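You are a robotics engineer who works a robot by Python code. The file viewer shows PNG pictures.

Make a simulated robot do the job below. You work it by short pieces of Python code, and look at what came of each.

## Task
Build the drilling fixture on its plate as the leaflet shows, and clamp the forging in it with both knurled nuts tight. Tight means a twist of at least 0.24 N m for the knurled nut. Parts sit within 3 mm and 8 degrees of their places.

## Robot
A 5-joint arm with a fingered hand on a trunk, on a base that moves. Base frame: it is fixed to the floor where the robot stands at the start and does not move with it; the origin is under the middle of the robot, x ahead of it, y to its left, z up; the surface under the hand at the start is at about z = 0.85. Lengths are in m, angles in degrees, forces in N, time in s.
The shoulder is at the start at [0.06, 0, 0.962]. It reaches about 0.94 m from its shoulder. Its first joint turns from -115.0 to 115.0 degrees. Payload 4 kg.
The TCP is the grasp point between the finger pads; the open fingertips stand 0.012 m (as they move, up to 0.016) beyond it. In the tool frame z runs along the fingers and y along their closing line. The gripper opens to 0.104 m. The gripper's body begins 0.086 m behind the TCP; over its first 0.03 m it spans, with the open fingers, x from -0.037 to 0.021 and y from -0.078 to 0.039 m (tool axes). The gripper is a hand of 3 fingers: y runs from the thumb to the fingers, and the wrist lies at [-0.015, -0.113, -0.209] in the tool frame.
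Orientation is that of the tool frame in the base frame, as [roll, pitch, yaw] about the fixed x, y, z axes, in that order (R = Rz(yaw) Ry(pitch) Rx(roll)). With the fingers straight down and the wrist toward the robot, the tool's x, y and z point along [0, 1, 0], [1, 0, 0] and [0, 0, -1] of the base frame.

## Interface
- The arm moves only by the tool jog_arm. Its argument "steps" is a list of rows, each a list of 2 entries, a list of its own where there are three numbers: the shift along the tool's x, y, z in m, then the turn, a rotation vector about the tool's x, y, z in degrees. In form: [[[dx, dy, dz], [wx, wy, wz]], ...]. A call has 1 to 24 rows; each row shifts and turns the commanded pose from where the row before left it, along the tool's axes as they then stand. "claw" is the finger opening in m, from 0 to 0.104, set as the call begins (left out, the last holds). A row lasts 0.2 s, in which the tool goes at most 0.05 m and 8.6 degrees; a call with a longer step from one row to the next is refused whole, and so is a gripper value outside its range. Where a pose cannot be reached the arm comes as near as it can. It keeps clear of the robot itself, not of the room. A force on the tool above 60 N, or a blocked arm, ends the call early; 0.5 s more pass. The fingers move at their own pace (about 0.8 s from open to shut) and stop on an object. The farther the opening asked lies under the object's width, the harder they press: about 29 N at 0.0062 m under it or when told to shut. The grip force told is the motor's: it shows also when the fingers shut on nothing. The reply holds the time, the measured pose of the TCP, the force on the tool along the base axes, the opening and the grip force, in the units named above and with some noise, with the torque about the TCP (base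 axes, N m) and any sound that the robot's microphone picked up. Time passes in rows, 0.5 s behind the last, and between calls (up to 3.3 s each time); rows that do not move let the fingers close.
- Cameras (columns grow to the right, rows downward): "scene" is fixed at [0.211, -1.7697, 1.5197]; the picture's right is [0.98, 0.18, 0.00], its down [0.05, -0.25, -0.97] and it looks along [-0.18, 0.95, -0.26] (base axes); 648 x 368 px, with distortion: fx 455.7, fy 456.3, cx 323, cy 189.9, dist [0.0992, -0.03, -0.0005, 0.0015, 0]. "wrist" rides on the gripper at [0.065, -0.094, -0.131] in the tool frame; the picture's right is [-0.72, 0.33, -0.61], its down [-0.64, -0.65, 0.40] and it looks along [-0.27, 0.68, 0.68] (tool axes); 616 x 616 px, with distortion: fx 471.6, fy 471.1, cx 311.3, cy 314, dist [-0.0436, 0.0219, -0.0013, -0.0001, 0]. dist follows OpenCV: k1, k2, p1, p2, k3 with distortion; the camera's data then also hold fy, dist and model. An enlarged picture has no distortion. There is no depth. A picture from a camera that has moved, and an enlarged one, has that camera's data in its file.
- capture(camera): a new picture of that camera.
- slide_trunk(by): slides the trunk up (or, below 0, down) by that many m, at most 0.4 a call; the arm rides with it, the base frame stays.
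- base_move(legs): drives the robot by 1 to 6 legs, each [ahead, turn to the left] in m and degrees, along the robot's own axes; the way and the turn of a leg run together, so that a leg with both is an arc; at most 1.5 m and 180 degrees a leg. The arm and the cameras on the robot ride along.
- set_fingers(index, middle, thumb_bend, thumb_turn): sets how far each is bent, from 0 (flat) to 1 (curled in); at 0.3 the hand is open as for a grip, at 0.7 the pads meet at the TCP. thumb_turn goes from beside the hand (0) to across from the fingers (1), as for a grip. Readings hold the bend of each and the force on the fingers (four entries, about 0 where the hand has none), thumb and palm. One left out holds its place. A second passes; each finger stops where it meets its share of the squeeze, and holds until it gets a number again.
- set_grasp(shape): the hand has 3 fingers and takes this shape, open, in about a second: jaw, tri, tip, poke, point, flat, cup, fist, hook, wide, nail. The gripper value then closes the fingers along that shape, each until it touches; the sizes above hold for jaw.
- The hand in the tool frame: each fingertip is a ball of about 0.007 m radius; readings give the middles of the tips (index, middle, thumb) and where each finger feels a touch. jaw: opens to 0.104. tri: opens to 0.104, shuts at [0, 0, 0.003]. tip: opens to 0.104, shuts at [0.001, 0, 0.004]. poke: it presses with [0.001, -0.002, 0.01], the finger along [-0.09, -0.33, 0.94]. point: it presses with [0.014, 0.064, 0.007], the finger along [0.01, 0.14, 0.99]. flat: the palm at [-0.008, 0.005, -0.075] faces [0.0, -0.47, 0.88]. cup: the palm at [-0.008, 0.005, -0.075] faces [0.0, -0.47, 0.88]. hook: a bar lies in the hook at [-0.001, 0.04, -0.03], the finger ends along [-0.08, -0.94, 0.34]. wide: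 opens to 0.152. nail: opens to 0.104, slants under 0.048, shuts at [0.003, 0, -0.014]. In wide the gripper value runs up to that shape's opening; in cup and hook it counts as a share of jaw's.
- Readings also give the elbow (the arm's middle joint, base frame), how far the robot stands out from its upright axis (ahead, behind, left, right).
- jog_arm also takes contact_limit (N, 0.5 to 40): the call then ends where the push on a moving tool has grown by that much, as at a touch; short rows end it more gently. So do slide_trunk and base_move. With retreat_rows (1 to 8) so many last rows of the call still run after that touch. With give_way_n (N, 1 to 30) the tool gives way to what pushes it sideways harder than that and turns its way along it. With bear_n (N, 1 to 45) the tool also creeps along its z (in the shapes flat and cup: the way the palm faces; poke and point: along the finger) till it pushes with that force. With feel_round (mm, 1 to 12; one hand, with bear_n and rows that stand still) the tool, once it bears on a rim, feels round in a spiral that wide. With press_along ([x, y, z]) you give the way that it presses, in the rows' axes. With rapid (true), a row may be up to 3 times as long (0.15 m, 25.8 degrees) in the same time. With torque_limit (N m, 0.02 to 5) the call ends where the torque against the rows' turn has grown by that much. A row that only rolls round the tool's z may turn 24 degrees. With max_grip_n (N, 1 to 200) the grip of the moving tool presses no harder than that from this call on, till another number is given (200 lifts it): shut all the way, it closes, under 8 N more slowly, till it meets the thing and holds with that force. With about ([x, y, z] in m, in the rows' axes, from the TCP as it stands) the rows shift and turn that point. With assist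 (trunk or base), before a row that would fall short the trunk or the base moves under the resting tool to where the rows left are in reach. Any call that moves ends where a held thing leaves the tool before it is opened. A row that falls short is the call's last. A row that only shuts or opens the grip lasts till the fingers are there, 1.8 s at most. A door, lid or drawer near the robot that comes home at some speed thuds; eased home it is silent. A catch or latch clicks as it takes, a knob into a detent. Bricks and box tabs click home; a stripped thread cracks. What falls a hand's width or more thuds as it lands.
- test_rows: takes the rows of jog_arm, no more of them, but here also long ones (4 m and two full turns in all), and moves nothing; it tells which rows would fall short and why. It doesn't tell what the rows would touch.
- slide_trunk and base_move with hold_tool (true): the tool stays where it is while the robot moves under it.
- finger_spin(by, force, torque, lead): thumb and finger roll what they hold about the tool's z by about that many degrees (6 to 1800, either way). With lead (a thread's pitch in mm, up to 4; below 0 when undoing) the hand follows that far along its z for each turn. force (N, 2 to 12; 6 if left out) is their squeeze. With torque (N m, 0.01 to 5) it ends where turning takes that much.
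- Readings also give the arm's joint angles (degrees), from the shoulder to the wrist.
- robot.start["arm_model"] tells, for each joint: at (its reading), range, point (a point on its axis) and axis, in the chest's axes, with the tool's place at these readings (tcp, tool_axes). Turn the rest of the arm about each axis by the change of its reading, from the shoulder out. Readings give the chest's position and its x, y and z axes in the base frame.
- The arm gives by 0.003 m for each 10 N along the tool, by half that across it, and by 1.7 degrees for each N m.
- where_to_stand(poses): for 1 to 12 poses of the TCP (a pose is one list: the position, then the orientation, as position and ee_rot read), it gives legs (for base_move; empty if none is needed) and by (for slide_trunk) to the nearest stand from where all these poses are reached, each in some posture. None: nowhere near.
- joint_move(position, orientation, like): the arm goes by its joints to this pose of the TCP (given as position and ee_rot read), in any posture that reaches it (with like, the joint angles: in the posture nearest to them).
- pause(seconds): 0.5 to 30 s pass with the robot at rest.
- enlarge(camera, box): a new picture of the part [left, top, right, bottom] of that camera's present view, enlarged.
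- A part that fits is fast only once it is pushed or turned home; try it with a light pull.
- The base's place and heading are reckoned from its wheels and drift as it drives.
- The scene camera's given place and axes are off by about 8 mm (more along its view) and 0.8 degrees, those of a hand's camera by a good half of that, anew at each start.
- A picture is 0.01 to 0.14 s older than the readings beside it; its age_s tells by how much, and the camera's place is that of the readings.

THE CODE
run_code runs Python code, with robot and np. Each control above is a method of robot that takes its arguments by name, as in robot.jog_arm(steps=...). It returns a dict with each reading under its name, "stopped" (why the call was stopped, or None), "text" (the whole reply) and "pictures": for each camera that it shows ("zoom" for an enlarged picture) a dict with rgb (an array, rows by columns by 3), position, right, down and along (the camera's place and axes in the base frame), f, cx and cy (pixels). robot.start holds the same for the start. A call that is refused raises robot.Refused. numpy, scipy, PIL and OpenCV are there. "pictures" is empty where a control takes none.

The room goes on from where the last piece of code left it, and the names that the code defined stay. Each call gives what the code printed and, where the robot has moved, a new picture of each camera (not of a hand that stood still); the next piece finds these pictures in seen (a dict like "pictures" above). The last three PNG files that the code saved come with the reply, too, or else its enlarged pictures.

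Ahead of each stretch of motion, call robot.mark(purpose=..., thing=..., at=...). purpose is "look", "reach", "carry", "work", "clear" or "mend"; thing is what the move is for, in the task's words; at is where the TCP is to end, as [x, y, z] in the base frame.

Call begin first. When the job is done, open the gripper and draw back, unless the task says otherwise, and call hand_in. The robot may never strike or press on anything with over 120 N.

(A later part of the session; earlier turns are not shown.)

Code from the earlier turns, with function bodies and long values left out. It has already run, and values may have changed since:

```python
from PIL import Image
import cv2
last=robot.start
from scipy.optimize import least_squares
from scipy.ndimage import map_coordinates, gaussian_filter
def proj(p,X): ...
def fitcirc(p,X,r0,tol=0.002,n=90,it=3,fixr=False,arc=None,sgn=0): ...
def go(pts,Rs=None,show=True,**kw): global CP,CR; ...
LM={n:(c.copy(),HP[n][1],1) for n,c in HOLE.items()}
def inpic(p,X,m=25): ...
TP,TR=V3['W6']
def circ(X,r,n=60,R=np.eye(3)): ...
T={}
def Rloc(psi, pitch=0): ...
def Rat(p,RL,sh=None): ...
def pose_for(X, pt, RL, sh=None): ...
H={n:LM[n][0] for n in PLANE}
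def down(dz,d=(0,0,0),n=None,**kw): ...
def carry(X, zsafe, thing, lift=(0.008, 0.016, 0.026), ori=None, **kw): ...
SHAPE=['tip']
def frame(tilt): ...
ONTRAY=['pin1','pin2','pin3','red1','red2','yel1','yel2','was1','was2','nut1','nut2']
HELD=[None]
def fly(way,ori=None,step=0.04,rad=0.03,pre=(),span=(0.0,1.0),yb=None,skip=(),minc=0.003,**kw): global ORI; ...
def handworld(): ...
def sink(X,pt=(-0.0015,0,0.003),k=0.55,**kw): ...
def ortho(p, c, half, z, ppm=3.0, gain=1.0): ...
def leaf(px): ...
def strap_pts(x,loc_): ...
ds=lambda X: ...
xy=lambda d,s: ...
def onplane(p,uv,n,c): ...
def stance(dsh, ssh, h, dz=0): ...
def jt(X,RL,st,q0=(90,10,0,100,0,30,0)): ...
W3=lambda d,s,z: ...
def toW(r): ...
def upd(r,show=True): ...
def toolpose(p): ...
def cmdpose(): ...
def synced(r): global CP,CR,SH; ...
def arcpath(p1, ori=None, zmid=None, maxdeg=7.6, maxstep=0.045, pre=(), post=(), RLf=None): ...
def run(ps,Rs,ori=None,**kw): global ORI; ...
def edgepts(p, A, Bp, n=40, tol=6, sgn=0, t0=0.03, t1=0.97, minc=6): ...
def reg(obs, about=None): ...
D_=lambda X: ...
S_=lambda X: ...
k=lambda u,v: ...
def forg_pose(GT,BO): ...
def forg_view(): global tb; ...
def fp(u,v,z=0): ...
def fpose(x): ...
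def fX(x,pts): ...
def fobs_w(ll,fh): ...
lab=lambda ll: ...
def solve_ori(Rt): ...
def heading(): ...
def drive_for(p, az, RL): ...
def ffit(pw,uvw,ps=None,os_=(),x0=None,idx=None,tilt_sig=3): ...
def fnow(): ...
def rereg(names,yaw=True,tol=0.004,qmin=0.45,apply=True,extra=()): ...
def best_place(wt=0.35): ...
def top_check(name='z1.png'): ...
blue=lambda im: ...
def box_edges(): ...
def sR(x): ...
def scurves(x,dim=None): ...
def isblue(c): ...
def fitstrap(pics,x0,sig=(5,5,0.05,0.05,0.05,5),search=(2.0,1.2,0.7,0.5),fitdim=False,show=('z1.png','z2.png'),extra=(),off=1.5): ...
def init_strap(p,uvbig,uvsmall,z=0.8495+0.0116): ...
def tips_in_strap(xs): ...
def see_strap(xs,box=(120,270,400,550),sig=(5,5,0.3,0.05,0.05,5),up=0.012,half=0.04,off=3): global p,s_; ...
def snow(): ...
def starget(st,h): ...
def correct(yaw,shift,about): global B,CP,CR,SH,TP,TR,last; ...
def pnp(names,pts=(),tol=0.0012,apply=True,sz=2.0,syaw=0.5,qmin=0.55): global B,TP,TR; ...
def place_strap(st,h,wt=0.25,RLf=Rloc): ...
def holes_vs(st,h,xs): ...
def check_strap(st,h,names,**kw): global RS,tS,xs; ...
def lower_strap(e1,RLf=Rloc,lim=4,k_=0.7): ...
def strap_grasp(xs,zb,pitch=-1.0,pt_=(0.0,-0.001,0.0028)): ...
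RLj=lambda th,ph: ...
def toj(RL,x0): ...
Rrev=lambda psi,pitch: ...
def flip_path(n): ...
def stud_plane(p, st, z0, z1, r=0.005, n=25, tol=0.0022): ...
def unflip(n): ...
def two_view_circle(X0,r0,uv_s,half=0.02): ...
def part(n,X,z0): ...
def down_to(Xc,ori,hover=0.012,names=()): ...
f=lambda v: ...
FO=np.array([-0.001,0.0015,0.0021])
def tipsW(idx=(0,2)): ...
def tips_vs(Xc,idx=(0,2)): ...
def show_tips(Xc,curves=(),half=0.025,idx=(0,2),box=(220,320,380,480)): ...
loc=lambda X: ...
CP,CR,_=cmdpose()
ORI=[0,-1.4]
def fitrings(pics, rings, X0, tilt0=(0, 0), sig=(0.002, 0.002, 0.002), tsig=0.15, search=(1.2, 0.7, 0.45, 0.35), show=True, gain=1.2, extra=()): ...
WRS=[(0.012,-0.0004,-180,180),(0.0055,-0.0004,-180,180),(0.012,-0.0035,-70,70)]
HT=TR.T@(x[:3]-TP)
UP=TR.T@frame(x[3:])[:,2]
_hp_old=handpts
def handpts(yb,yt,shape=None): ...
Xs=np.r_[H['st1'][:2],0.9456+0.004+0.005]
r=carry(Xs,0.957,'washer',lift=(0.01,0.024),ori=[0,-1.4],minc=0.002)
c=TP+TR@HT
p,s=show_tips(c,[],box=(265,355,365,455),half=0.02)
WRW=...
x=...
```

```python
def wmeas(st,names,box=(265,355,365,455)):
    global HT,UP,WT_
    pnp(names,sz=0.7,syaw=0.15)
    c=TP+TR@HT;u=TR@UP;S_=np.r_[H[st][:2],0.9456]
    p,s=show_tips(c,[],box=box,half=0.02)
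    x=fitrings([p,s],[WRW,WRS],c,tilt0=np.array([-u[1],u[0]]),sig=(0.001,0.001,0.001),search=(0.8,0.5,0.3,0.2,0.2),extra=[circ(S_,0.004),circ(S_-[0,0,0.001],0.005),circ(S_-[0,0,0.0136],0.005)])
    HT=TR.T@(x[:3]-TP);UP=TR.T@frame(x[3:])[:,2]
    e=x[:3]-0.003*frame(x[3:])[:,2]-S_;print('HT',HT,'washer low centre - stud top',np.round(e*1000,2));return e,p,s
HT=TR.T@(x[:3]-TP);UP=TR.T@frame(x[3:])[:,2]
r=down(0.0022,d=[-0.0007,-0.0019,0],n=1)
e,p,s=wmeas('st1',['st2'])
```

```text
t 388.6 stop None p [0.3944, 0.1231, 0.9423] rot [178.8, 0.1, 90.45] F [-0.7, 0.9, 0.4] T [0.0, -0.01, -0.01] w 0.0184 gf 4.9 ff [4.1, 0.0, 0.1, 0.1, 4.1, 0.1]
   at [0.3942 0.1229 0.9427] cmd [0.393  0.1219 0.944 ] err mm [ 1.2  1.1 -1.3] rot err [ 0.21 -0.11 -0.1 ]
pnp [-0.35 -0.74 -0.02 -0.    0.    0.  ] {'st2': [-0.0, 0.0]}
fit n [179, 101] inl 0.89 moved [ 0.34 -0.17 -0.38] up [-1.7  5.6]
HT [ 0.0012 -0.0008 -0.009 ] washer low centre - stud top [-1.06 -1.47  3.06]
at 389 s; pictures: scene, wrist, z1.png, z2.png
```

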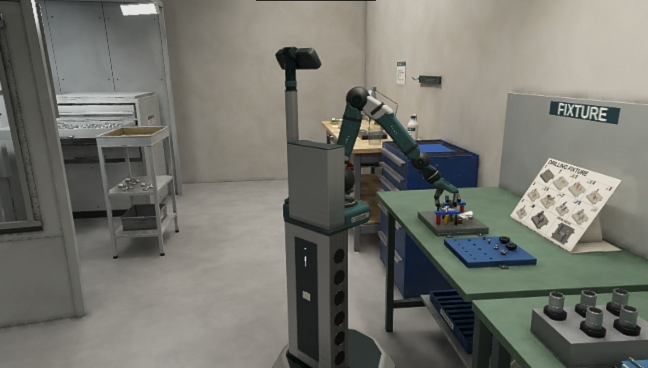

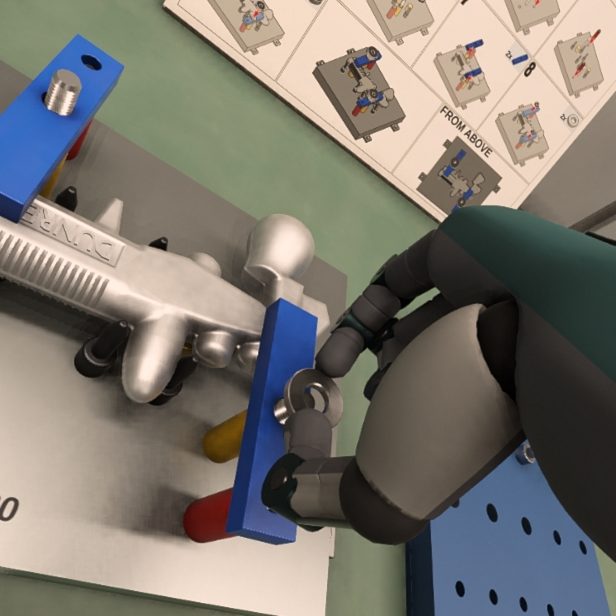

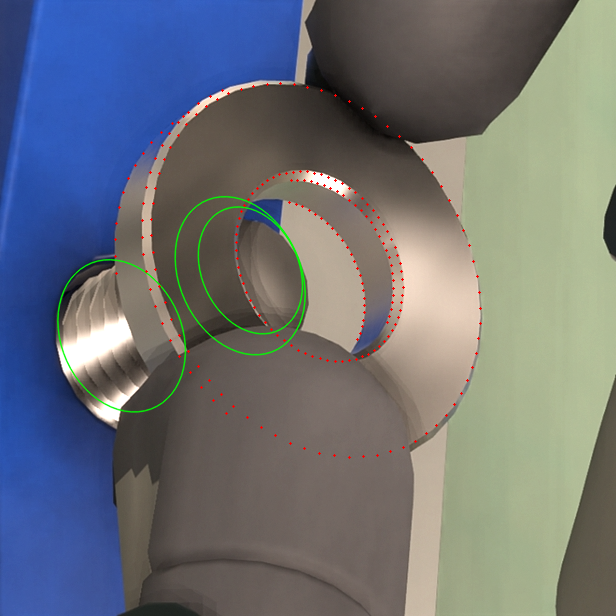

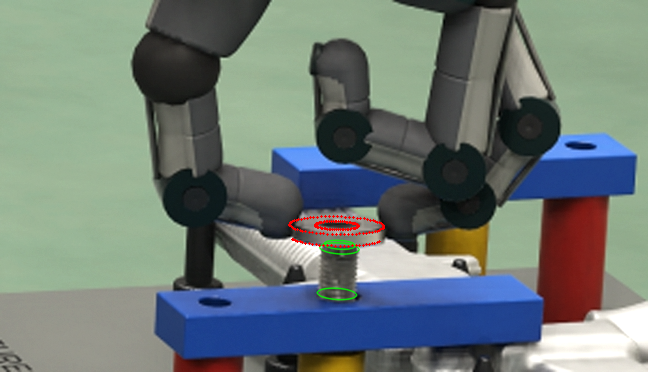

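```python
r=down(0.0025,d=[0.0,0.0006,0],n=1,contact_limit=1.5)
e,p,s=wmeas('st1',['st2'])
```

```text
t 389.3 stop None p [0.3936, 0.123, 0.9414] rot [178.8, 0.1, 90.45] F [-0.1, 0.1, 0.0] T [0.0, -0.02, -0.01] w 0.0184 gf 4.8 ff [4.2, 0.0, 0.1, 0.1, 4.1, 0.0]
   at [0.3935 0.1229 0.9406] cmd [0.393  0.1225 0.9415] err mm [ 0.5  0.5 -0.9] rot err [ 0.25 -0.11 -0.02]
pnp [ 0.02 -0.82 -0.01 -0.    0.   -0.  ] {'st2': [0.0, 0.0]}
fit n [184, 129] inl 0.84 moved [-0.04  0.01  0.02] up [-2.   5.3]
HT [ 0.0012 -0.0008 -0.009 ] washer low centre - stud top [-1.33 -1.5   1.  ]
at 389 s; pictures: scene, wrist, z1.png, z2.png
```

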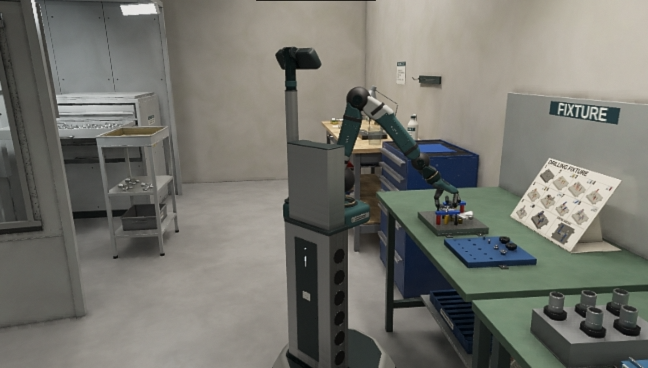

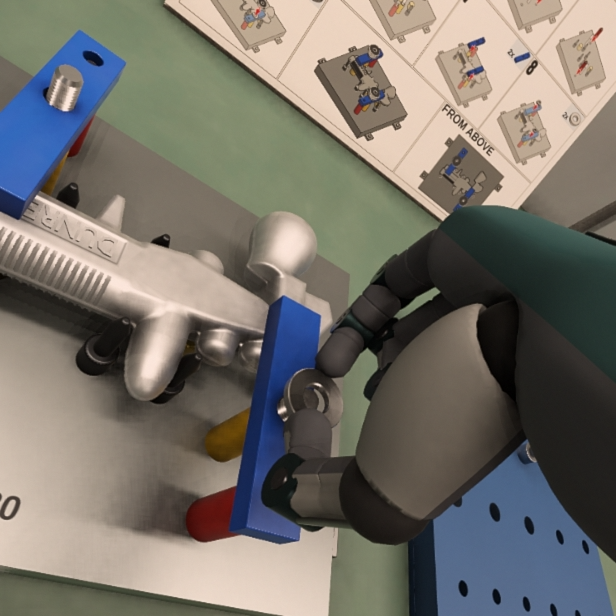

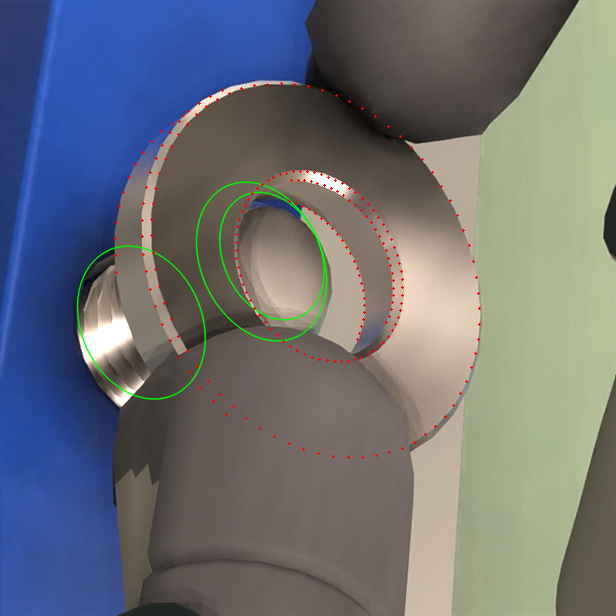

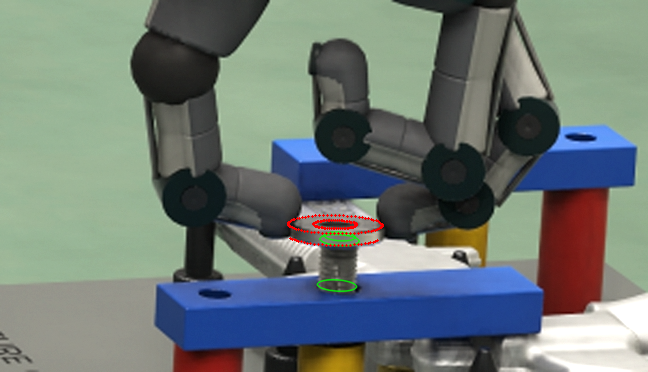

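```python
d=np.array([0.0006,0.0007,0]);pts=[CP+d,CP+d+[0,0,-0.002],CP+d+[0,0,-0.006],CP+d+[0,0,-0.0122]]
r=go(pts,[Rat(q,Rloc(*ORI)) for q in pts],contact_limit=2)
print(r['fingertips'],r.get('touch'))
e,p,s=wmeas('st1',['st2'])
```

```text
t 390.6 stop None p [0.3946, 0.1241, 0.9289] rot [178.9, 0.1, 90.55] F [-0.2, 0.7, 0.5] T [-0.02, 0.0, 0.0] w 0.0184 gf 4.9 ff [4.3, 0.1, 0.0, 0.0, 4.4, 0.0]
   at [0.3942 0.1242 0.9279] cmd [0.3936 0.1232 0.9293] err mm [ 0.6  1.  -1.4] rot err [ 0.33 -0.05 -0.06]
[[0.0024, 0.0148, -0.0139], [-0.0098, -0.0028, -0.0564], [0.0021, -0.0186, -0.0159]] [[0.0006, 0.0099, -0.0078], None, [0.0015, -0.0131, -0.0078]]
pnp [-0.07 -1.04 -0.01 -0.    0.   -0.  ] {'st2': [0.0, 0.0]}
fit n [127, 121] inl 0.84 moved [ 0.26 -0.1   0.16] up [-0.1  3.5]
HT [ 0.0011 -0.0006 -0.0092] washer low centre - stud top [ -0.57  -0.5  -11.58]
at 391 s; pictures: scene, wrist, z1.png, z2.png
```

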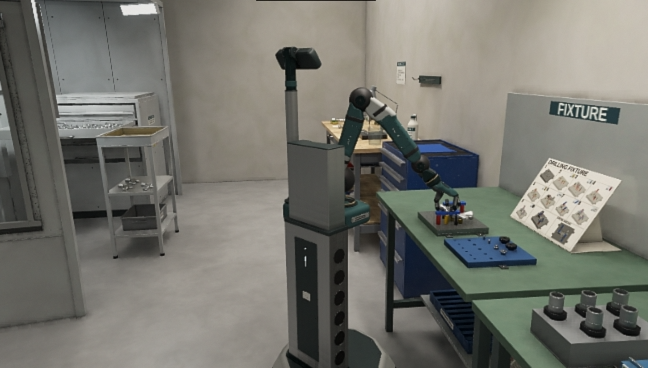

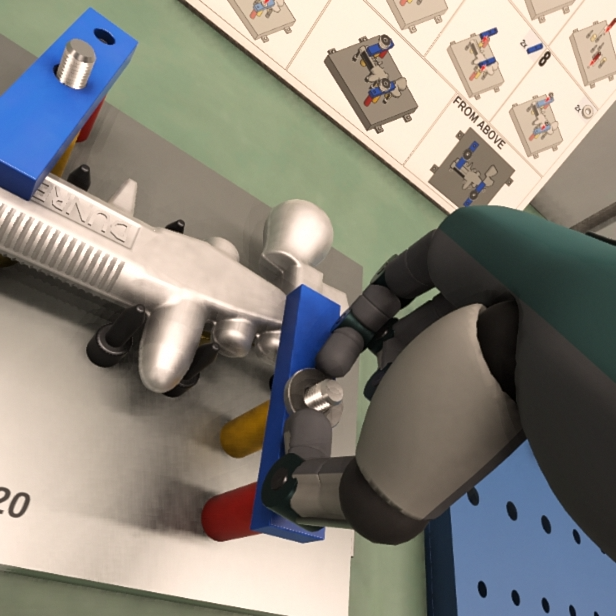

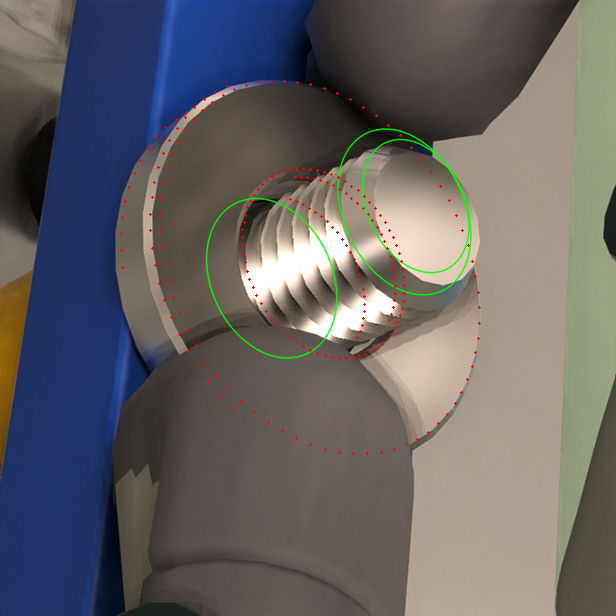

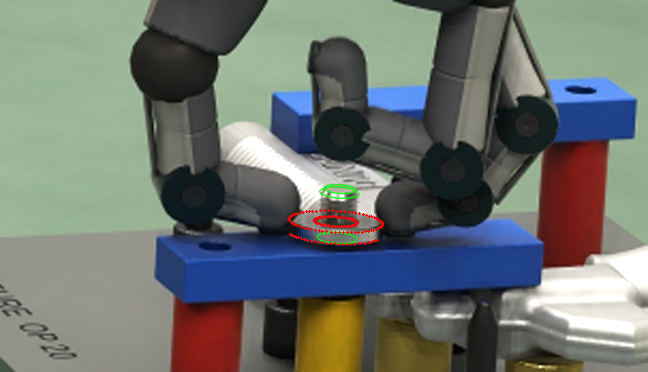

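```python
c_,r_,q_=fitcirc(p,np.r_[H['st1'][:2],0.9456],0.004,tol=0.0015,fixr=True);print('stud top seen',(c_-np.r_[H['st1'][:2],0.9456])*1000,q_)
HELD[0]=None
robot.mark(purpose='clear',thing='washer',at=[float(CP[0]),float(CP[1]),0.957])
pts=[CP.copy(),CP.copy(),CP+[0,0,0.006],CP+[0,0,0.016],CP+[0,0,0.028]]
r=go(pts,[Rat(q,Rloc(*ORI)) for q in pts],claw=0.034)
x=pnp(['st2','st1'],sz=0.7,syaw=0.3)
S_=np.r_[H['st1'][:2],0.9356]
p,s=show_tips(S_,[circ(S_,0.012)],box=(200,360,360,520),half=0.03)
```

```text
stud top seen [-0.1854 -0.9345  0.    ] 0.9111111111111111
t 392.6 stop None p [0.392, 0.1249, 0.9571] rot [178.8, 0.1, 90.55] F [0.0, 0.2, -0.7] T [0.02, 0.0, 0.02] w 0.0333 gf 0.1 ff [0.0, 0.1, 0.0, 0.0, 0.0, 0.0]
   at [0.3921 0.1246 0.9568] cmd [0.3936 0.1232 0.9573] err mm [-1.5  1.4 -0.5] rot err [ 0.22 -0.09 -0.03]
pnp [ 0.75 -1.13 -0.87 -0.03  0.01 -0.03] {'st2': [0.0, 0.02], 'st1': [-0.01, -0.01]}
at 393 s; pictures: scene, wrist, z2.png, z1.png
```

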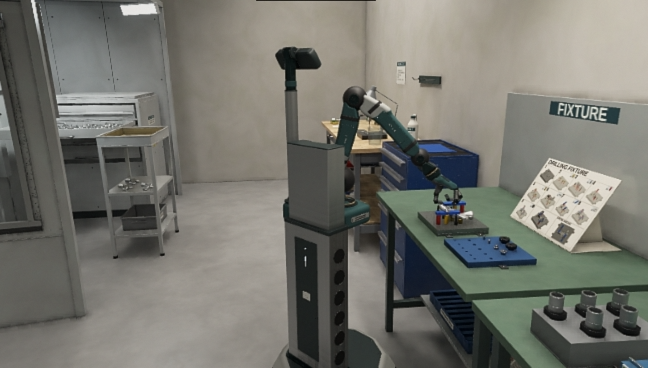

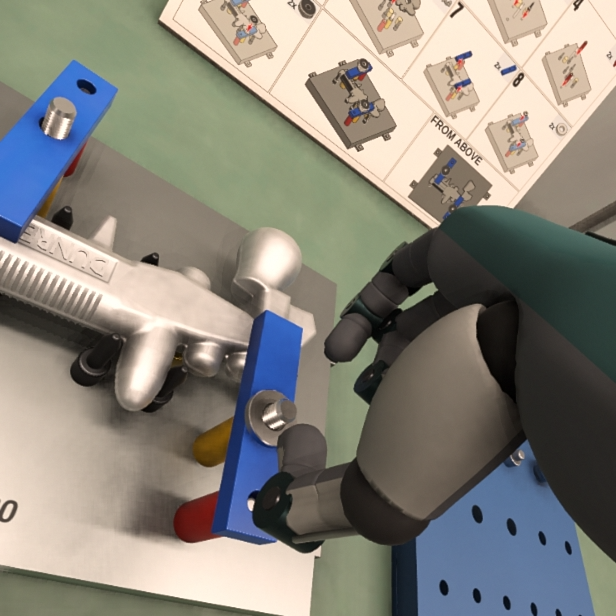

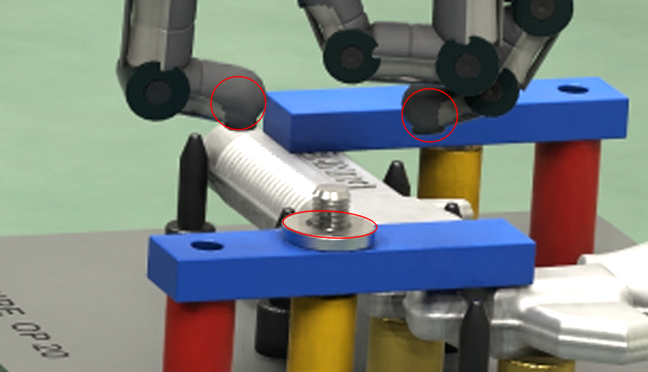

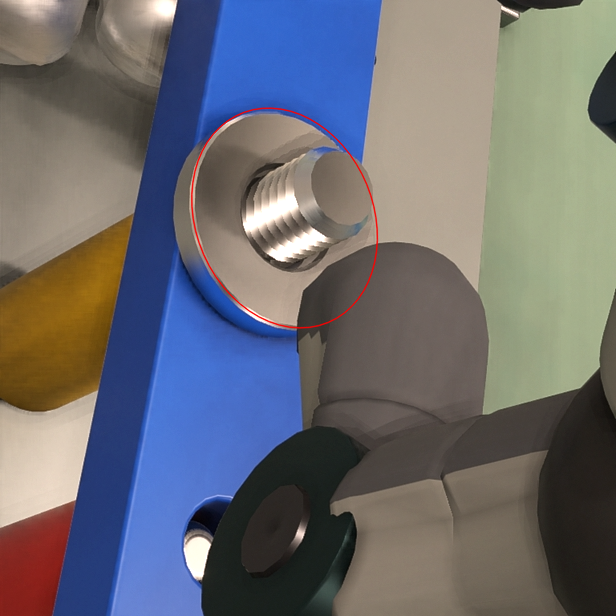

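```python
ORI=[0,-1.4]
PN=np.array([0.0021,-0.0005,-0.0148])+FO
wb=T['was2']+[0,0,0.0043]
g,Rg=pose_for(wb,PN,Rloc(*ORI));print(g)
robot.mark(purpose='reach',thing='washer',at=g.tolist())
gh=g+[-0.0003,0.0008,0.008]
r=fly([[0.45,0.03,0.957],[gh[0],gh[1],0.915],gh],step=0.04,rad=0.03,claw=0.034)
pnp(['nut1','nut2','th2','th3','was2'],sz=0.7,syaw=0.2)
print(last['fingertips']);tips_vs(T['was2'])
p,s=show_tips(T['was2'],[circ(T['was2'],0.012)],box=(240,320,400,480),half=0.03)
```

```text
[ 0.562  -0.1674  0.8754]
   clearance {'hand': (np.float64(8.9), 'was2'), 'held': (1000, '')}
t 395.1 stop None p [0.5629, -0.1675, 0.8837] rot [178.5, 0.0, 64.55] F [0.5, 0.6, 0.0] T [-0.02, -0.01, -0.03] w 0.0333 gf 0.0 ff [0.0, 0.0, 0.1, 0.0, 0.0, 0.0]
   at [ 0.5625 -0.1676  0.8829] cmd [ 0.5617 -0.1666  0.8834] err mm [ 0.8 -0.9 -0.5] rot err [-0.07 -0.02  0.19]
pnp [ 0.41 -0.56  0.17 -0.    0.    0.  ] {'nut2': [-0.02, -0.02], 'was2': [0.03, 0.01]}
[[0.0025, 0.0238, -0.0121], [-0.0081, -0.0045, -0.0473], [0.002, -0.0253, -0.015]]
tips (along,left,up) [[25.5, 0.2, 9.9], [-23.7, -0.3, 11.5]]
at 395 s; pictures: scene, wrist, z2.png, z1.png
```

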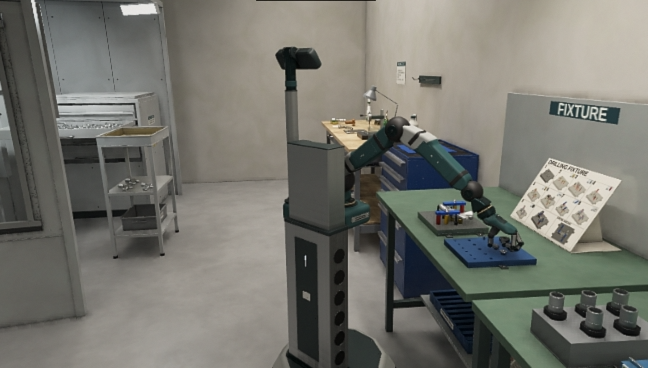

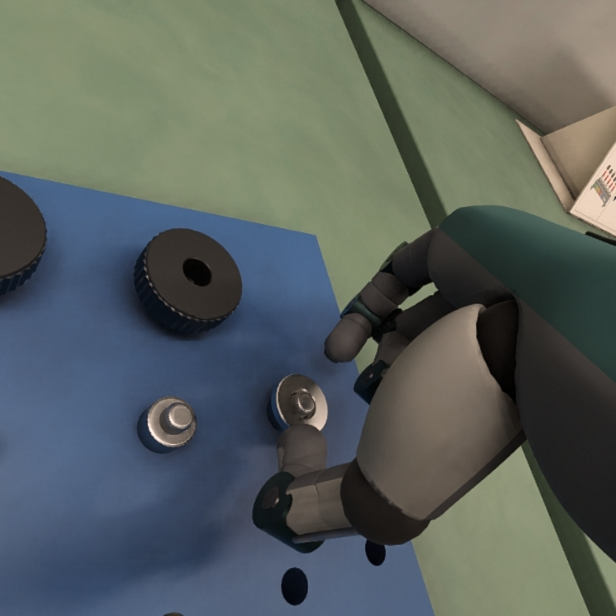

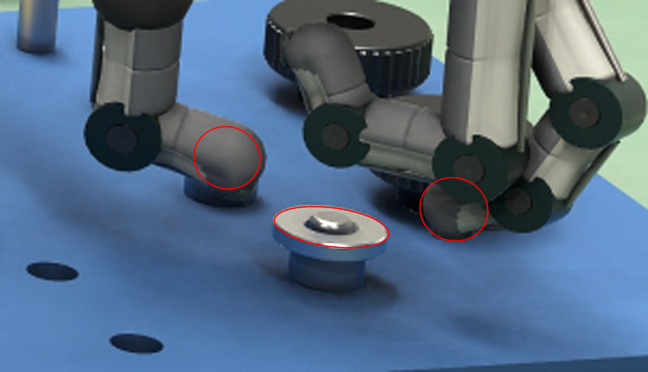

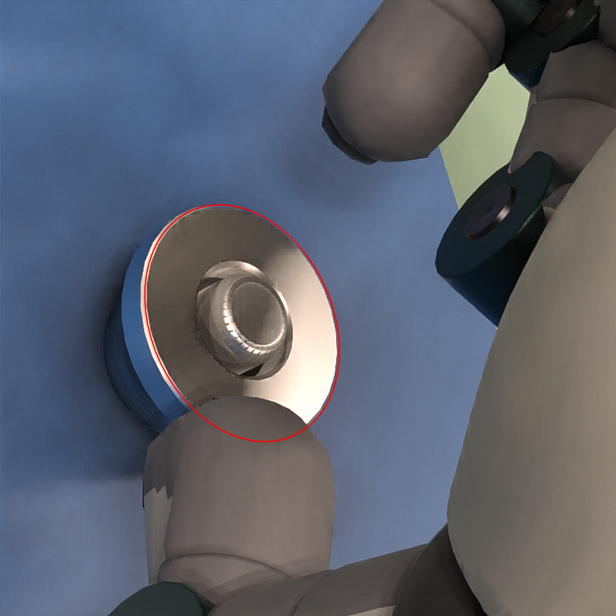

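```python
r=down(TP[2]-0.8755,n=1)
pnp(['nut1','nut2','th2','th3','was2'],sz=0.7,syaw=0.2)
print(last['fingertips'],TP,TR.T@(T['was2']-TP));tips_vs(T['was2'])
p,s=show_tips(T['was2'],[circ(T['was2'],0.012)],box=(240,320,400,480),half=0.02)
```

```text
t 395.8 stop None p [0.5615, -0.1672, 0.875] rot [178.5, 0.0, 64.55] F [0.0, -0.1, 0.2] T [0.02, 0.0, 0.01] w 0.0333 gf 0.0 ff [0.0, 0.0, 0.0, 0.0, 0.0, 0.1]
   at [ 0.5622 -0.1681  0.8754] cmd [ 0.5617 -0.1666  0.8758] err mm [ 0.5 -1.4 -0.5] rot err [-0.21 -0.05  0.21]
pnp [-0.39 -0.03 -0.04 -0.    0.    0.01] {'nut2': [-0.01, 0.01], 'was2': [0.01, -0.01]}
[[0.0025, 0.0238, -0.0121], [-0.0081, -0.0045, -0.0473], [0.002, -0.0253, -0.015]] [ 0.5618 -0.1681  0.8753] [ 0.0018  0.0008 -0.0085]
tips (along,left,up) [[24.4, -0.3, 2.2], [-24.8, -0.8, 3.7]]
at 396 s; pictures: scene, wrist, z2.png, z1.png
```

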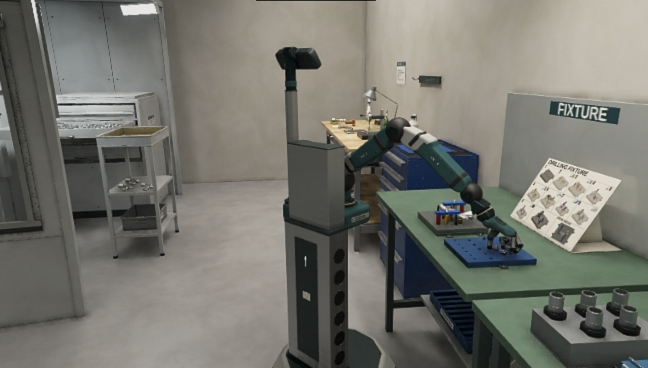

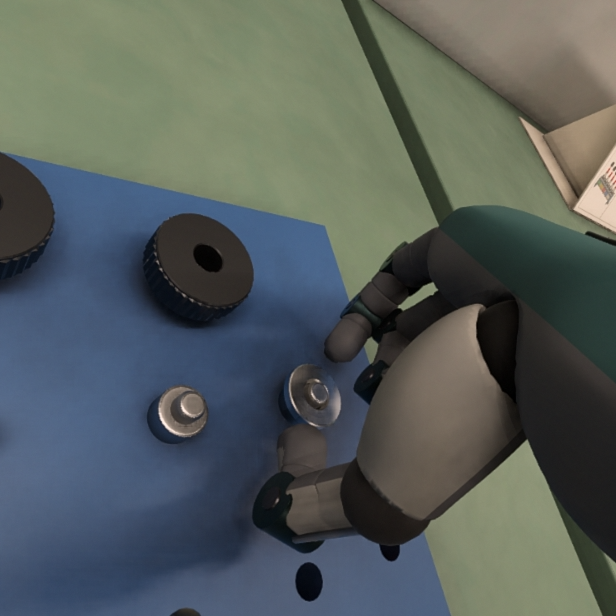

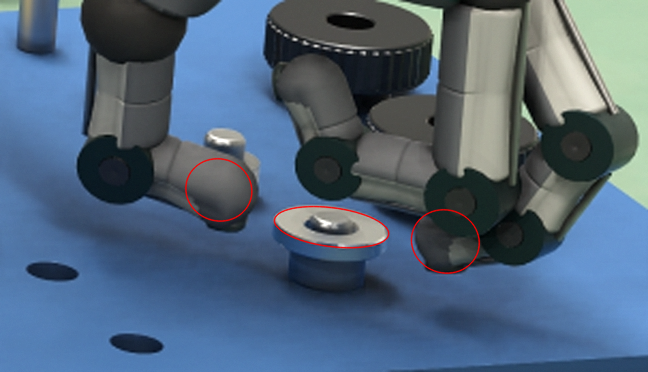

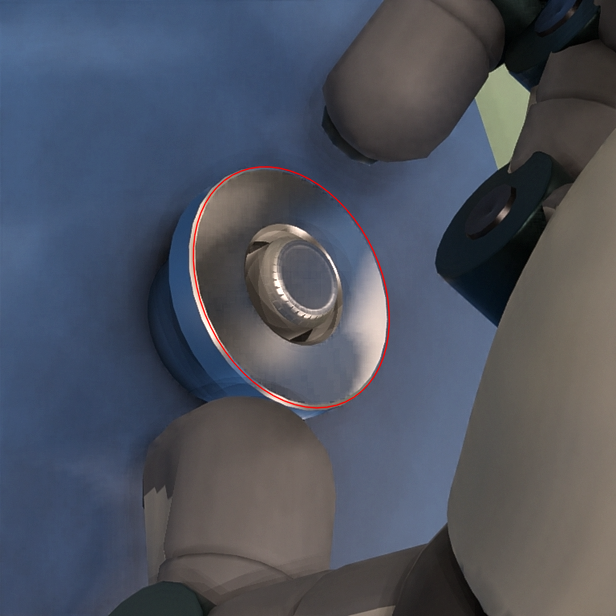

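```python
r=go([CP]*3,[CR]*3,claw=0.0,max_grip_n=5)
print(last['fingertips'],last.get('touch'))
pnp(['nut2','th3'],sz=0.7,syaw=0.2)
p,s=show_tips(T['was2'],[circ(T['was2'],0.012)],box=(240,320,400,480),half=0.02)
```

```text
t 397.6 stop None p [0.5612, -0.1672, 0.8766] rot [178.5, 0.0, 64.55] F [-1.3, 0.2, 2.0] T [0.02, 0.01, 0.02] w 0.0173 gf 5.7 ff [6.2, 0.1, 0.0, 0.1, 6.8, 0.1]
   at [ 0.562  -0.1674  0.8766] cmd [ 0.5617 -0.1666  0.8758] err mm [ 0.4 -0.8  0.8] rot err [-0.21 -0.04  0.18]
[[0.0036, 0.0167, -0.014], [-0.0084, -0.0047, -0.0536], [0.003, -0.0176, -0.0152]] [[0.0011, 0.0107, -0.0077], None, [0.0007, -0.0118, -0.0079]]
pnp [-0.34 -0.45 -0.    0.   -0.    0.  ] {'nut2': [0.0, 0.0]}
at 398 s; pictures: scene, wrist, z2.png, z1.png
```

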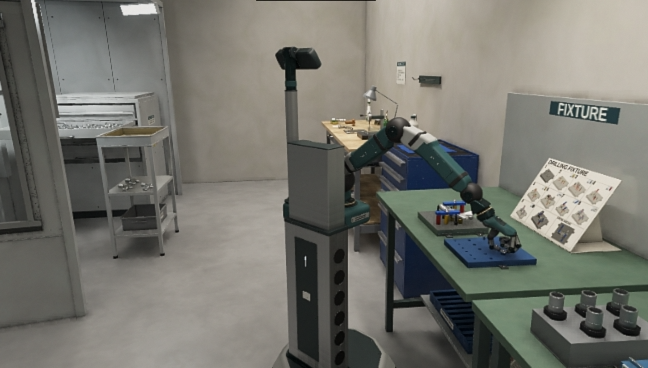

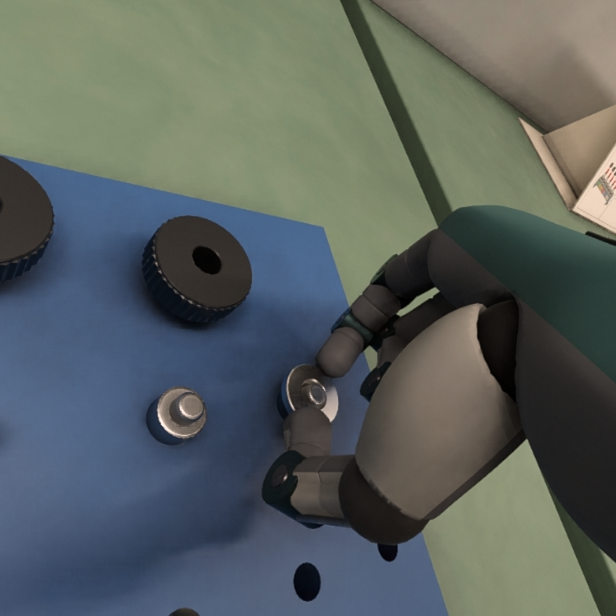

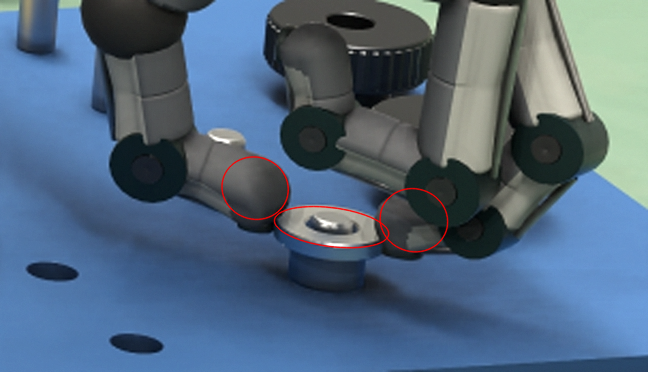

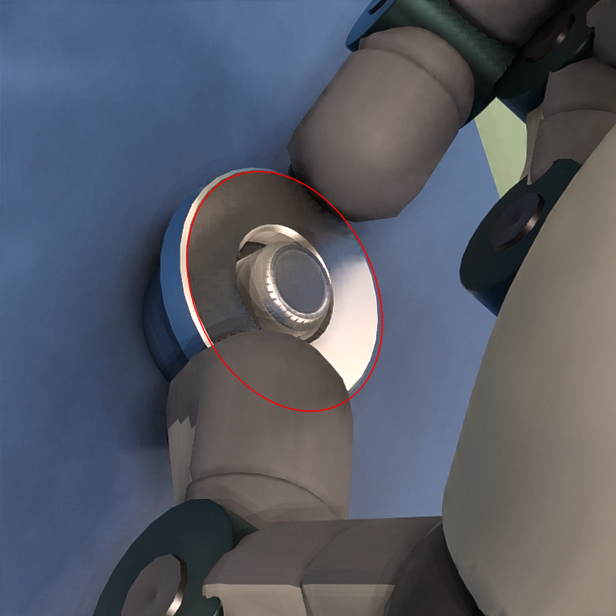

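```python
robot.mark(purpose='carry',thing='washer',at=[float(H['st2'][0]),float(H['st2'][1]),0.93])
ONTRAY[:]=['nut1','nut2']
pts=[CP+[0,0,d] for d in (0.003,0.007,0.012)]
r=go(pts,[Rat(q,Rloc(*ORI)) for q in pts])
print(r['fingertips'],r.get('touch'),r['finger forces'])
HT=np.array([0.002,0.0005,-0.008]);UP=np.array([0,0.0,-1.0])
pnp(['nut2','nut1','th3'],sz=0.7,syaw=0.2)
c=TP+TR@HT
p,s=show_tips(c,[],box=(265,355,365,455),half=0.02)
x=fitrings([p,s],[WRW,WRS],c,sig=(0.001,0.001,0.001),search=(1.2,0.7,0.3,0.2,0.2))
HT=TR.T@(x[:3]-TP);UP=TR.T@frame(x[3:])[:,2];print(HT,UP)
```

```text
t 398.5 stop None p [0.5612, -0.1655, 0.8862] rot [178.4, 0.0, 64.65] F [0.1, -0.1, 0.1] T [0.02, -0.02, 0.02] w 0.0168 gf 5.3 ff [5.4, 0.1, 0.0, 0.0, 5.2, 0.0]
   at [ 0.5613 -0.1656  0.8867] cmd [ 0.5617 -0.1666  0.8878] err mm [-0.3  1.  -1.1] rot err [-0.18  0.    0.13]
[[0.0027, 0.0155, -0.0132], [-0.0089, -0.0032, -0.057], [0.0036, -0.0186, -0.014]] [[0.0001, 0.0111, -0.0087], None, [0.0007, -0.0136, -0.0073]] [5.4, 0.1, 0.0, 0.0, 5.2, 0.0]
pnp [ 0.42 -1.07  0.02  0.   -0.   -0.  ] {'nut2': [0.0, -0.0]}
fit n [194, 123] inl 0.88 moved [ 0.21  0.88 -0.54] up [2.2 5.8]
[ 0.0029  0.0003 -0.0075] [ 0.1081  0.0184 -0.994 ]
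at 399 s; pictures: scene, wrist, z1.png, z2.png
```

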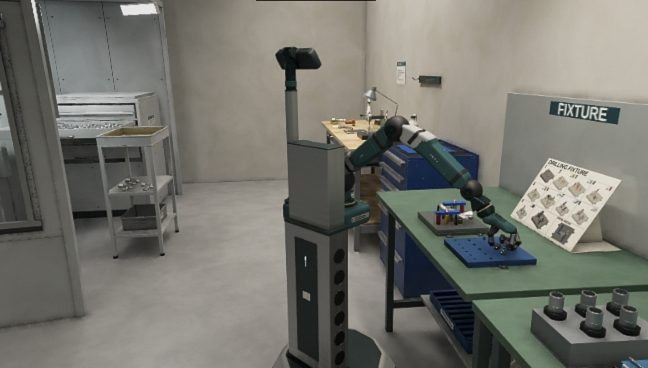

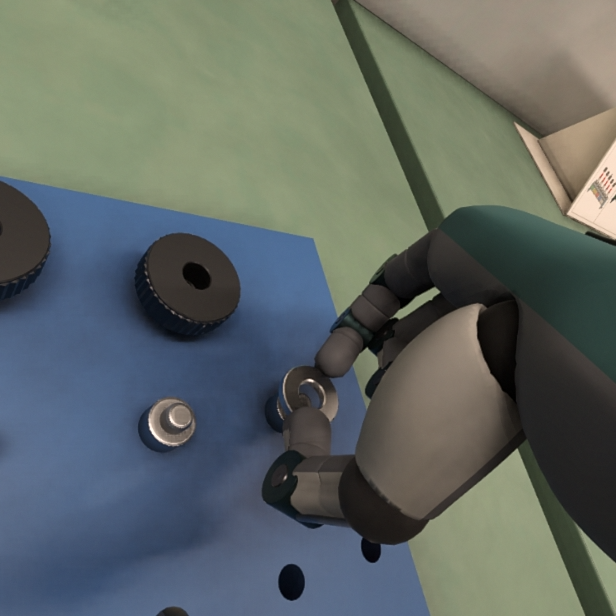

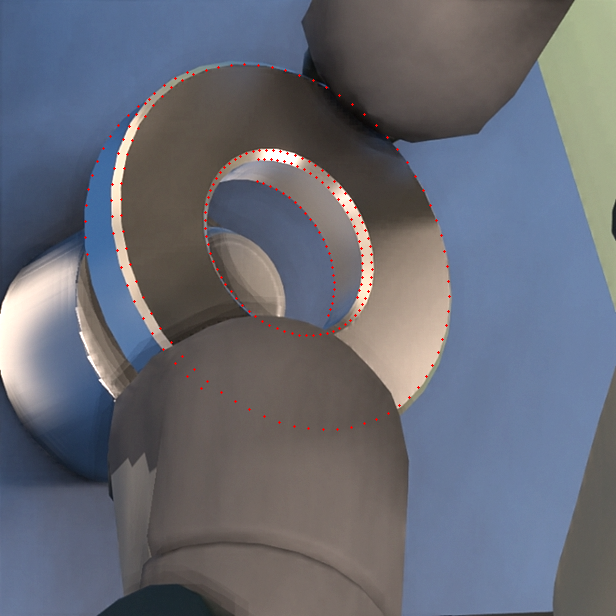

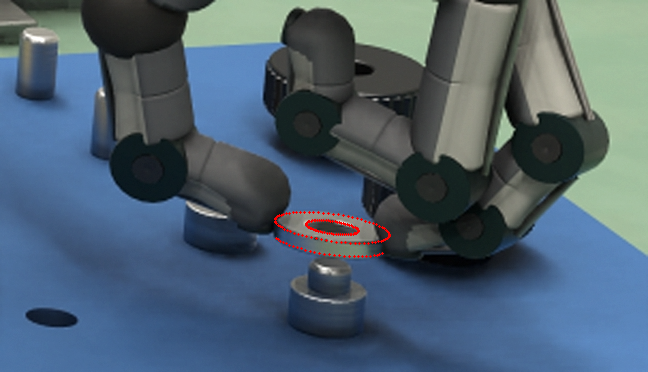

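```python
HELD[0]=np.array([np.r_[HT+[0.009*np.cos(a),0.009*np.sin(a),0.003],0.0025] for a in np.linspace(0,6.28,12)])
Xs=np.r_[H['st2'][:2],0.9456+0.004+0.0055]+[-0.0008,-0.0012,0]
r=carry(Xs,0.958,'washer',lift=(0.01,0.024),ori=[0,-1.4],minc=0.002)
print(r['fingertips'],r.get('touch'),r['finger forces'])
e,p,s=wmeas('st2',['st1'] ) if inpic(B,LM['st1'][0],10) and False else (None,None,None)
def wmeas(st,names,box=(265,355,365,455),dz=0):
    global HT,UP
    if names: pnp(names,sz=0.7,syaw=0.15)
    c=TP+TR@HT;u=TR@UP;S_=np.r_[H[st][:2],0.9456]
    p,s=show_tips(c,[],box=box,half=0.02)
    x=fitrings([p,s],[WRW,WRS],c,tilt0=np.array([-u[1],u[0]]),sig=(0.001,0.001,0.001),search=(1.0,0.6,0.3,0.2,0.2),extra=[circ(S_,0.004),circ(S_-[0,0,0.001],0.005),circ(S_-[0,0,0.0136],0.005)])
    HT=TR.T@(x[:3]-TP);UP=TR.T@frame(x[3:])[:,2]
    e=x[:3]-0.003*frame(x[3:])[:,2]-S_;print('HT',HT,'washer low centre - stud top',np.round(e*1000,2));return e,p,s
e,p,s=wmeas('st2',[],box=(250,350,365,465))
```

```text
clearance {'hand': (np.float64(10.1), 'st2'), 'held': (np.float64(4.6), 'st2')}
t 402.1 stop None p [0.4408, 0.2611, 0.9465] rot [178.8, 0.1, 106.05] F [0.1, -0.5, -0.8] T [0.04, -0.01, -0.02] w 0.0167 gf 4.8 ff [5.6, 0.1, 0.0, 0.0, 5.8, 0.0]
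   at [0.4404 0.2609 0.9466] cmd [0.4396 0.2613 0.9476] err mm [ 0.8 -0.4 -1. ] rot err [ 0.27 -0.13  0.08]
[[0.0027, 0.0155, -0.0132], [-0.0089, -0.0032, -0.057], [0.002, -0.0186, -0.0148]] [[-0.0001, 0.0107, -0.0075], None, [0.0014, -0.0123, -0.0062]] [5.6, 0.1, 0.0, 0.0, 5.8, 0.0]
fit n [185, 109] inl 0.88 moved [-0.25  0.19  0.11] up [-3.1  8.6]
HT [ 0.0031  0.0001 -0.0076] washer low centre - stud top [-0.05 -1.79  5.6 ]
at 402 s; pictures: scene, wrist, z1.png, z2.png
```

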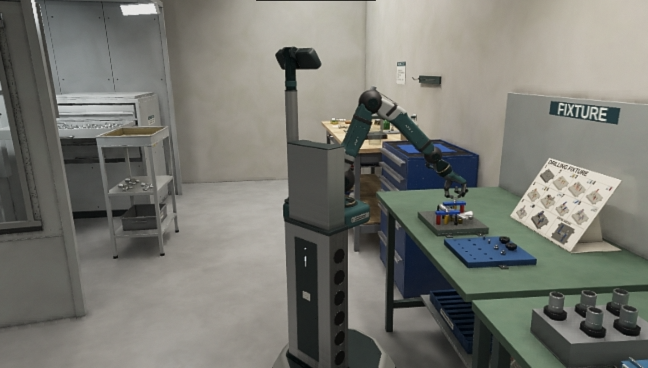

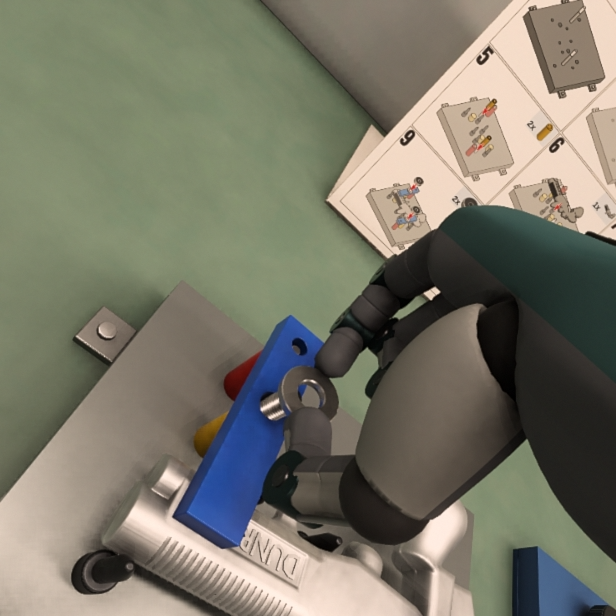

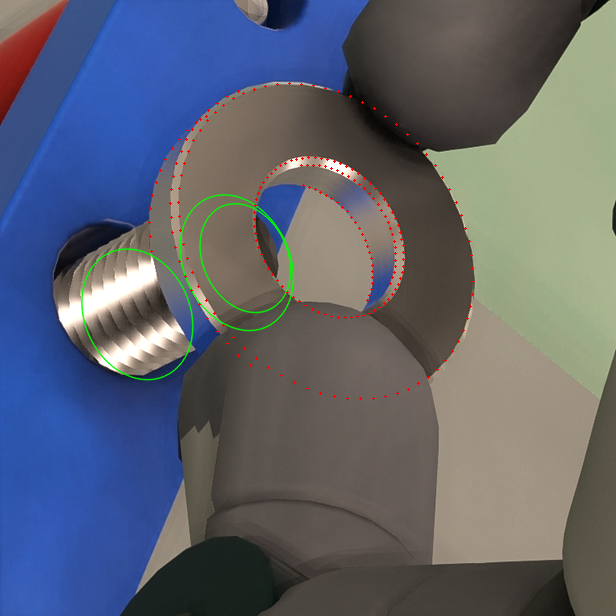

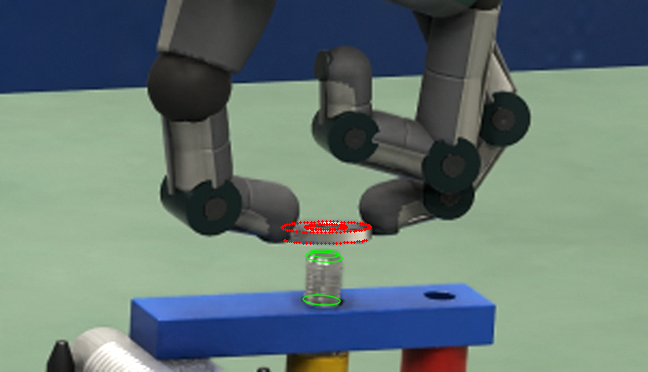

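```python
Xc=CP+CR@HT+np.array([-0.0007,0.0019,-0.003])
ori=[-7,-1.0];pts=[];Rs=[]
X0_=CP+CR@HT
for t in (0.5,1):
    g,Rg=pose_for(X0_+(Xc-X0_)*t,HT,Rloc(*(np.array(ORI)*(1-t)+np.array(ori)*t)));pts.append(g);Rs.append(Rg)
r=run(pts,Rs,ori)
e,p,s=wmeas('st2',[],box=(250,350,365,465))
```

```text
t 402.9 stop None p [0.4399, 0.2645, 0.944] rot [179.1, -5.3, 98.95] F [-0.5, 0.2, -0.6] T [0.01, -0.01, -0.04] w 0.0168 gf 5.1 ff [5.7, 0.1, 0.0, 0.1, 5.7, 0.0]
   at [0.4394 0.2646 0.9435] cmd [0.4384 0.2638 0.9444] err mm [ 1.   0.8 -0.9] rot err [ 0.12 -0.02  0.08]
fit n [192, 116] inl 0.85 moved [0.06 0.02 0.02] up [0.3 4.3]
HT [ 0.0031  0.0002 -0.0076] washer low centre - stud top [-0.7   1.54  2.71]
at 403 s; pictures: scene, wrist, z1.png, z2.png
```

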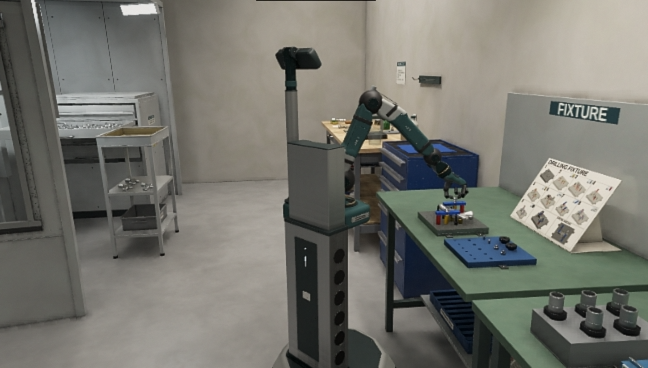

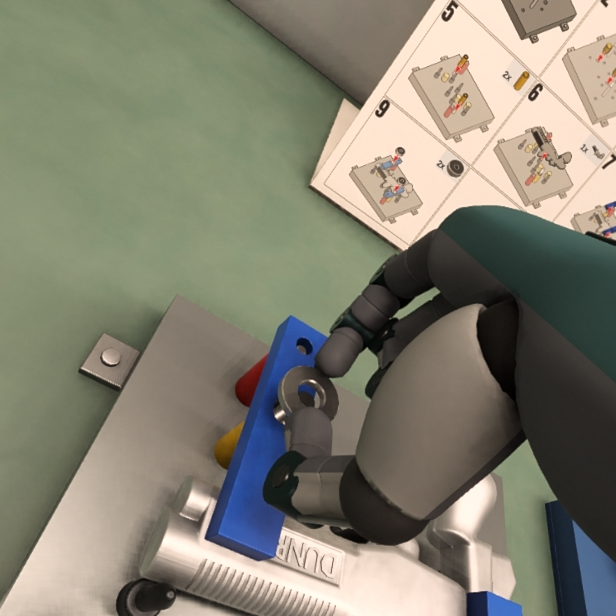

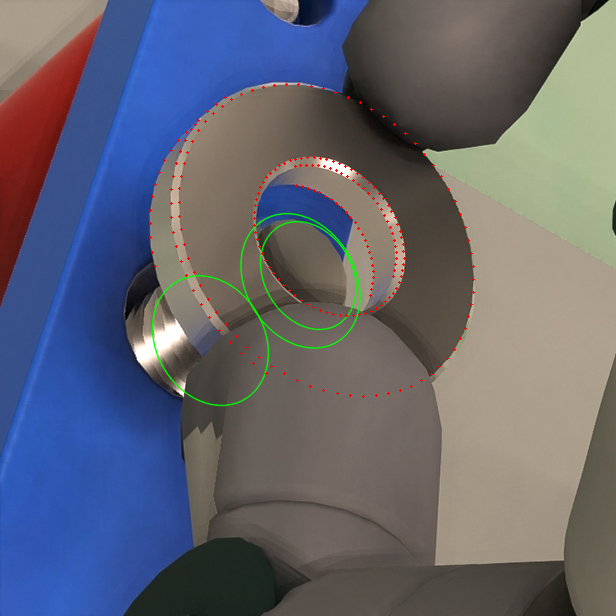

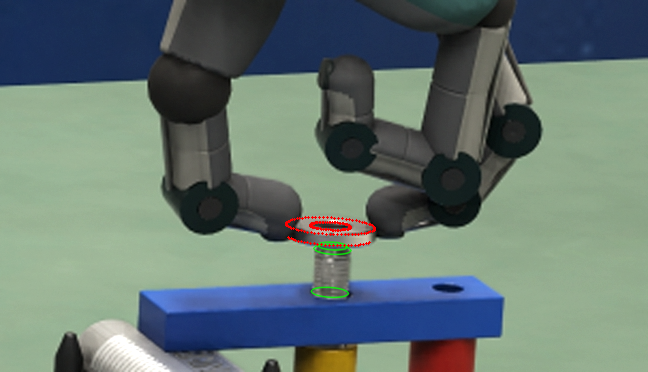

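```python
d=np.array([0.0,-0.0004,0]);pts=[CP+d+[0,0,-0.002],CP+d+[0,0,-0.006],CP+d+[0,0,-0.0132]]
r=go(pts,[Rat(q,Rloc(*ORI)) for q in pts],contact_limit=2)
print(r['fingertips'],r.get('touch'))
e,p,s=wmeas('st2',[],box=(250,350,365,465))
```

```text
t 404.1 stop stopped in row 3: the force on the tool changed by as much as was asked; the commanded pose now lies on the row's line, as far along as the tool got p [0.4398, 0.2638, 0.9407] rot [179.1, -5.3, 99.05] F [0.2, -0.5, -0.6] T [0.01, 0.0, -0.01] w 0.0168 gf 5.2 ff [5.7, 0.1, 0.1, 0.0, 5.6, 0.0]
   at [0.4394 0.2644 0.94  ] cmd [0.4384 0.2636 0.9404] err mm [ 1.   0.8 -0.5] rot err [ 0.14 -0.06 -0.1 ]
[[0.0035, 0.0161, -0.0135], [-0.0089, -0.0032, -0.057], [0.002, -0.0186, -0.0148]] [[-0.0001, 0.0107, -0.0087], None, [0.001, -0.0119, -0.0066]]
fit n [189, 122] inl 0.91 moved [ 0.07  0.01 -0.07] up [-0.5  8.9]
HT [ 0.0031  0.0002 -0.0075] washer low centre - stud top [-0.54  1.11 -0.81]
at 404 s; pictures: scene, wrist, z1.png, z2.png
```

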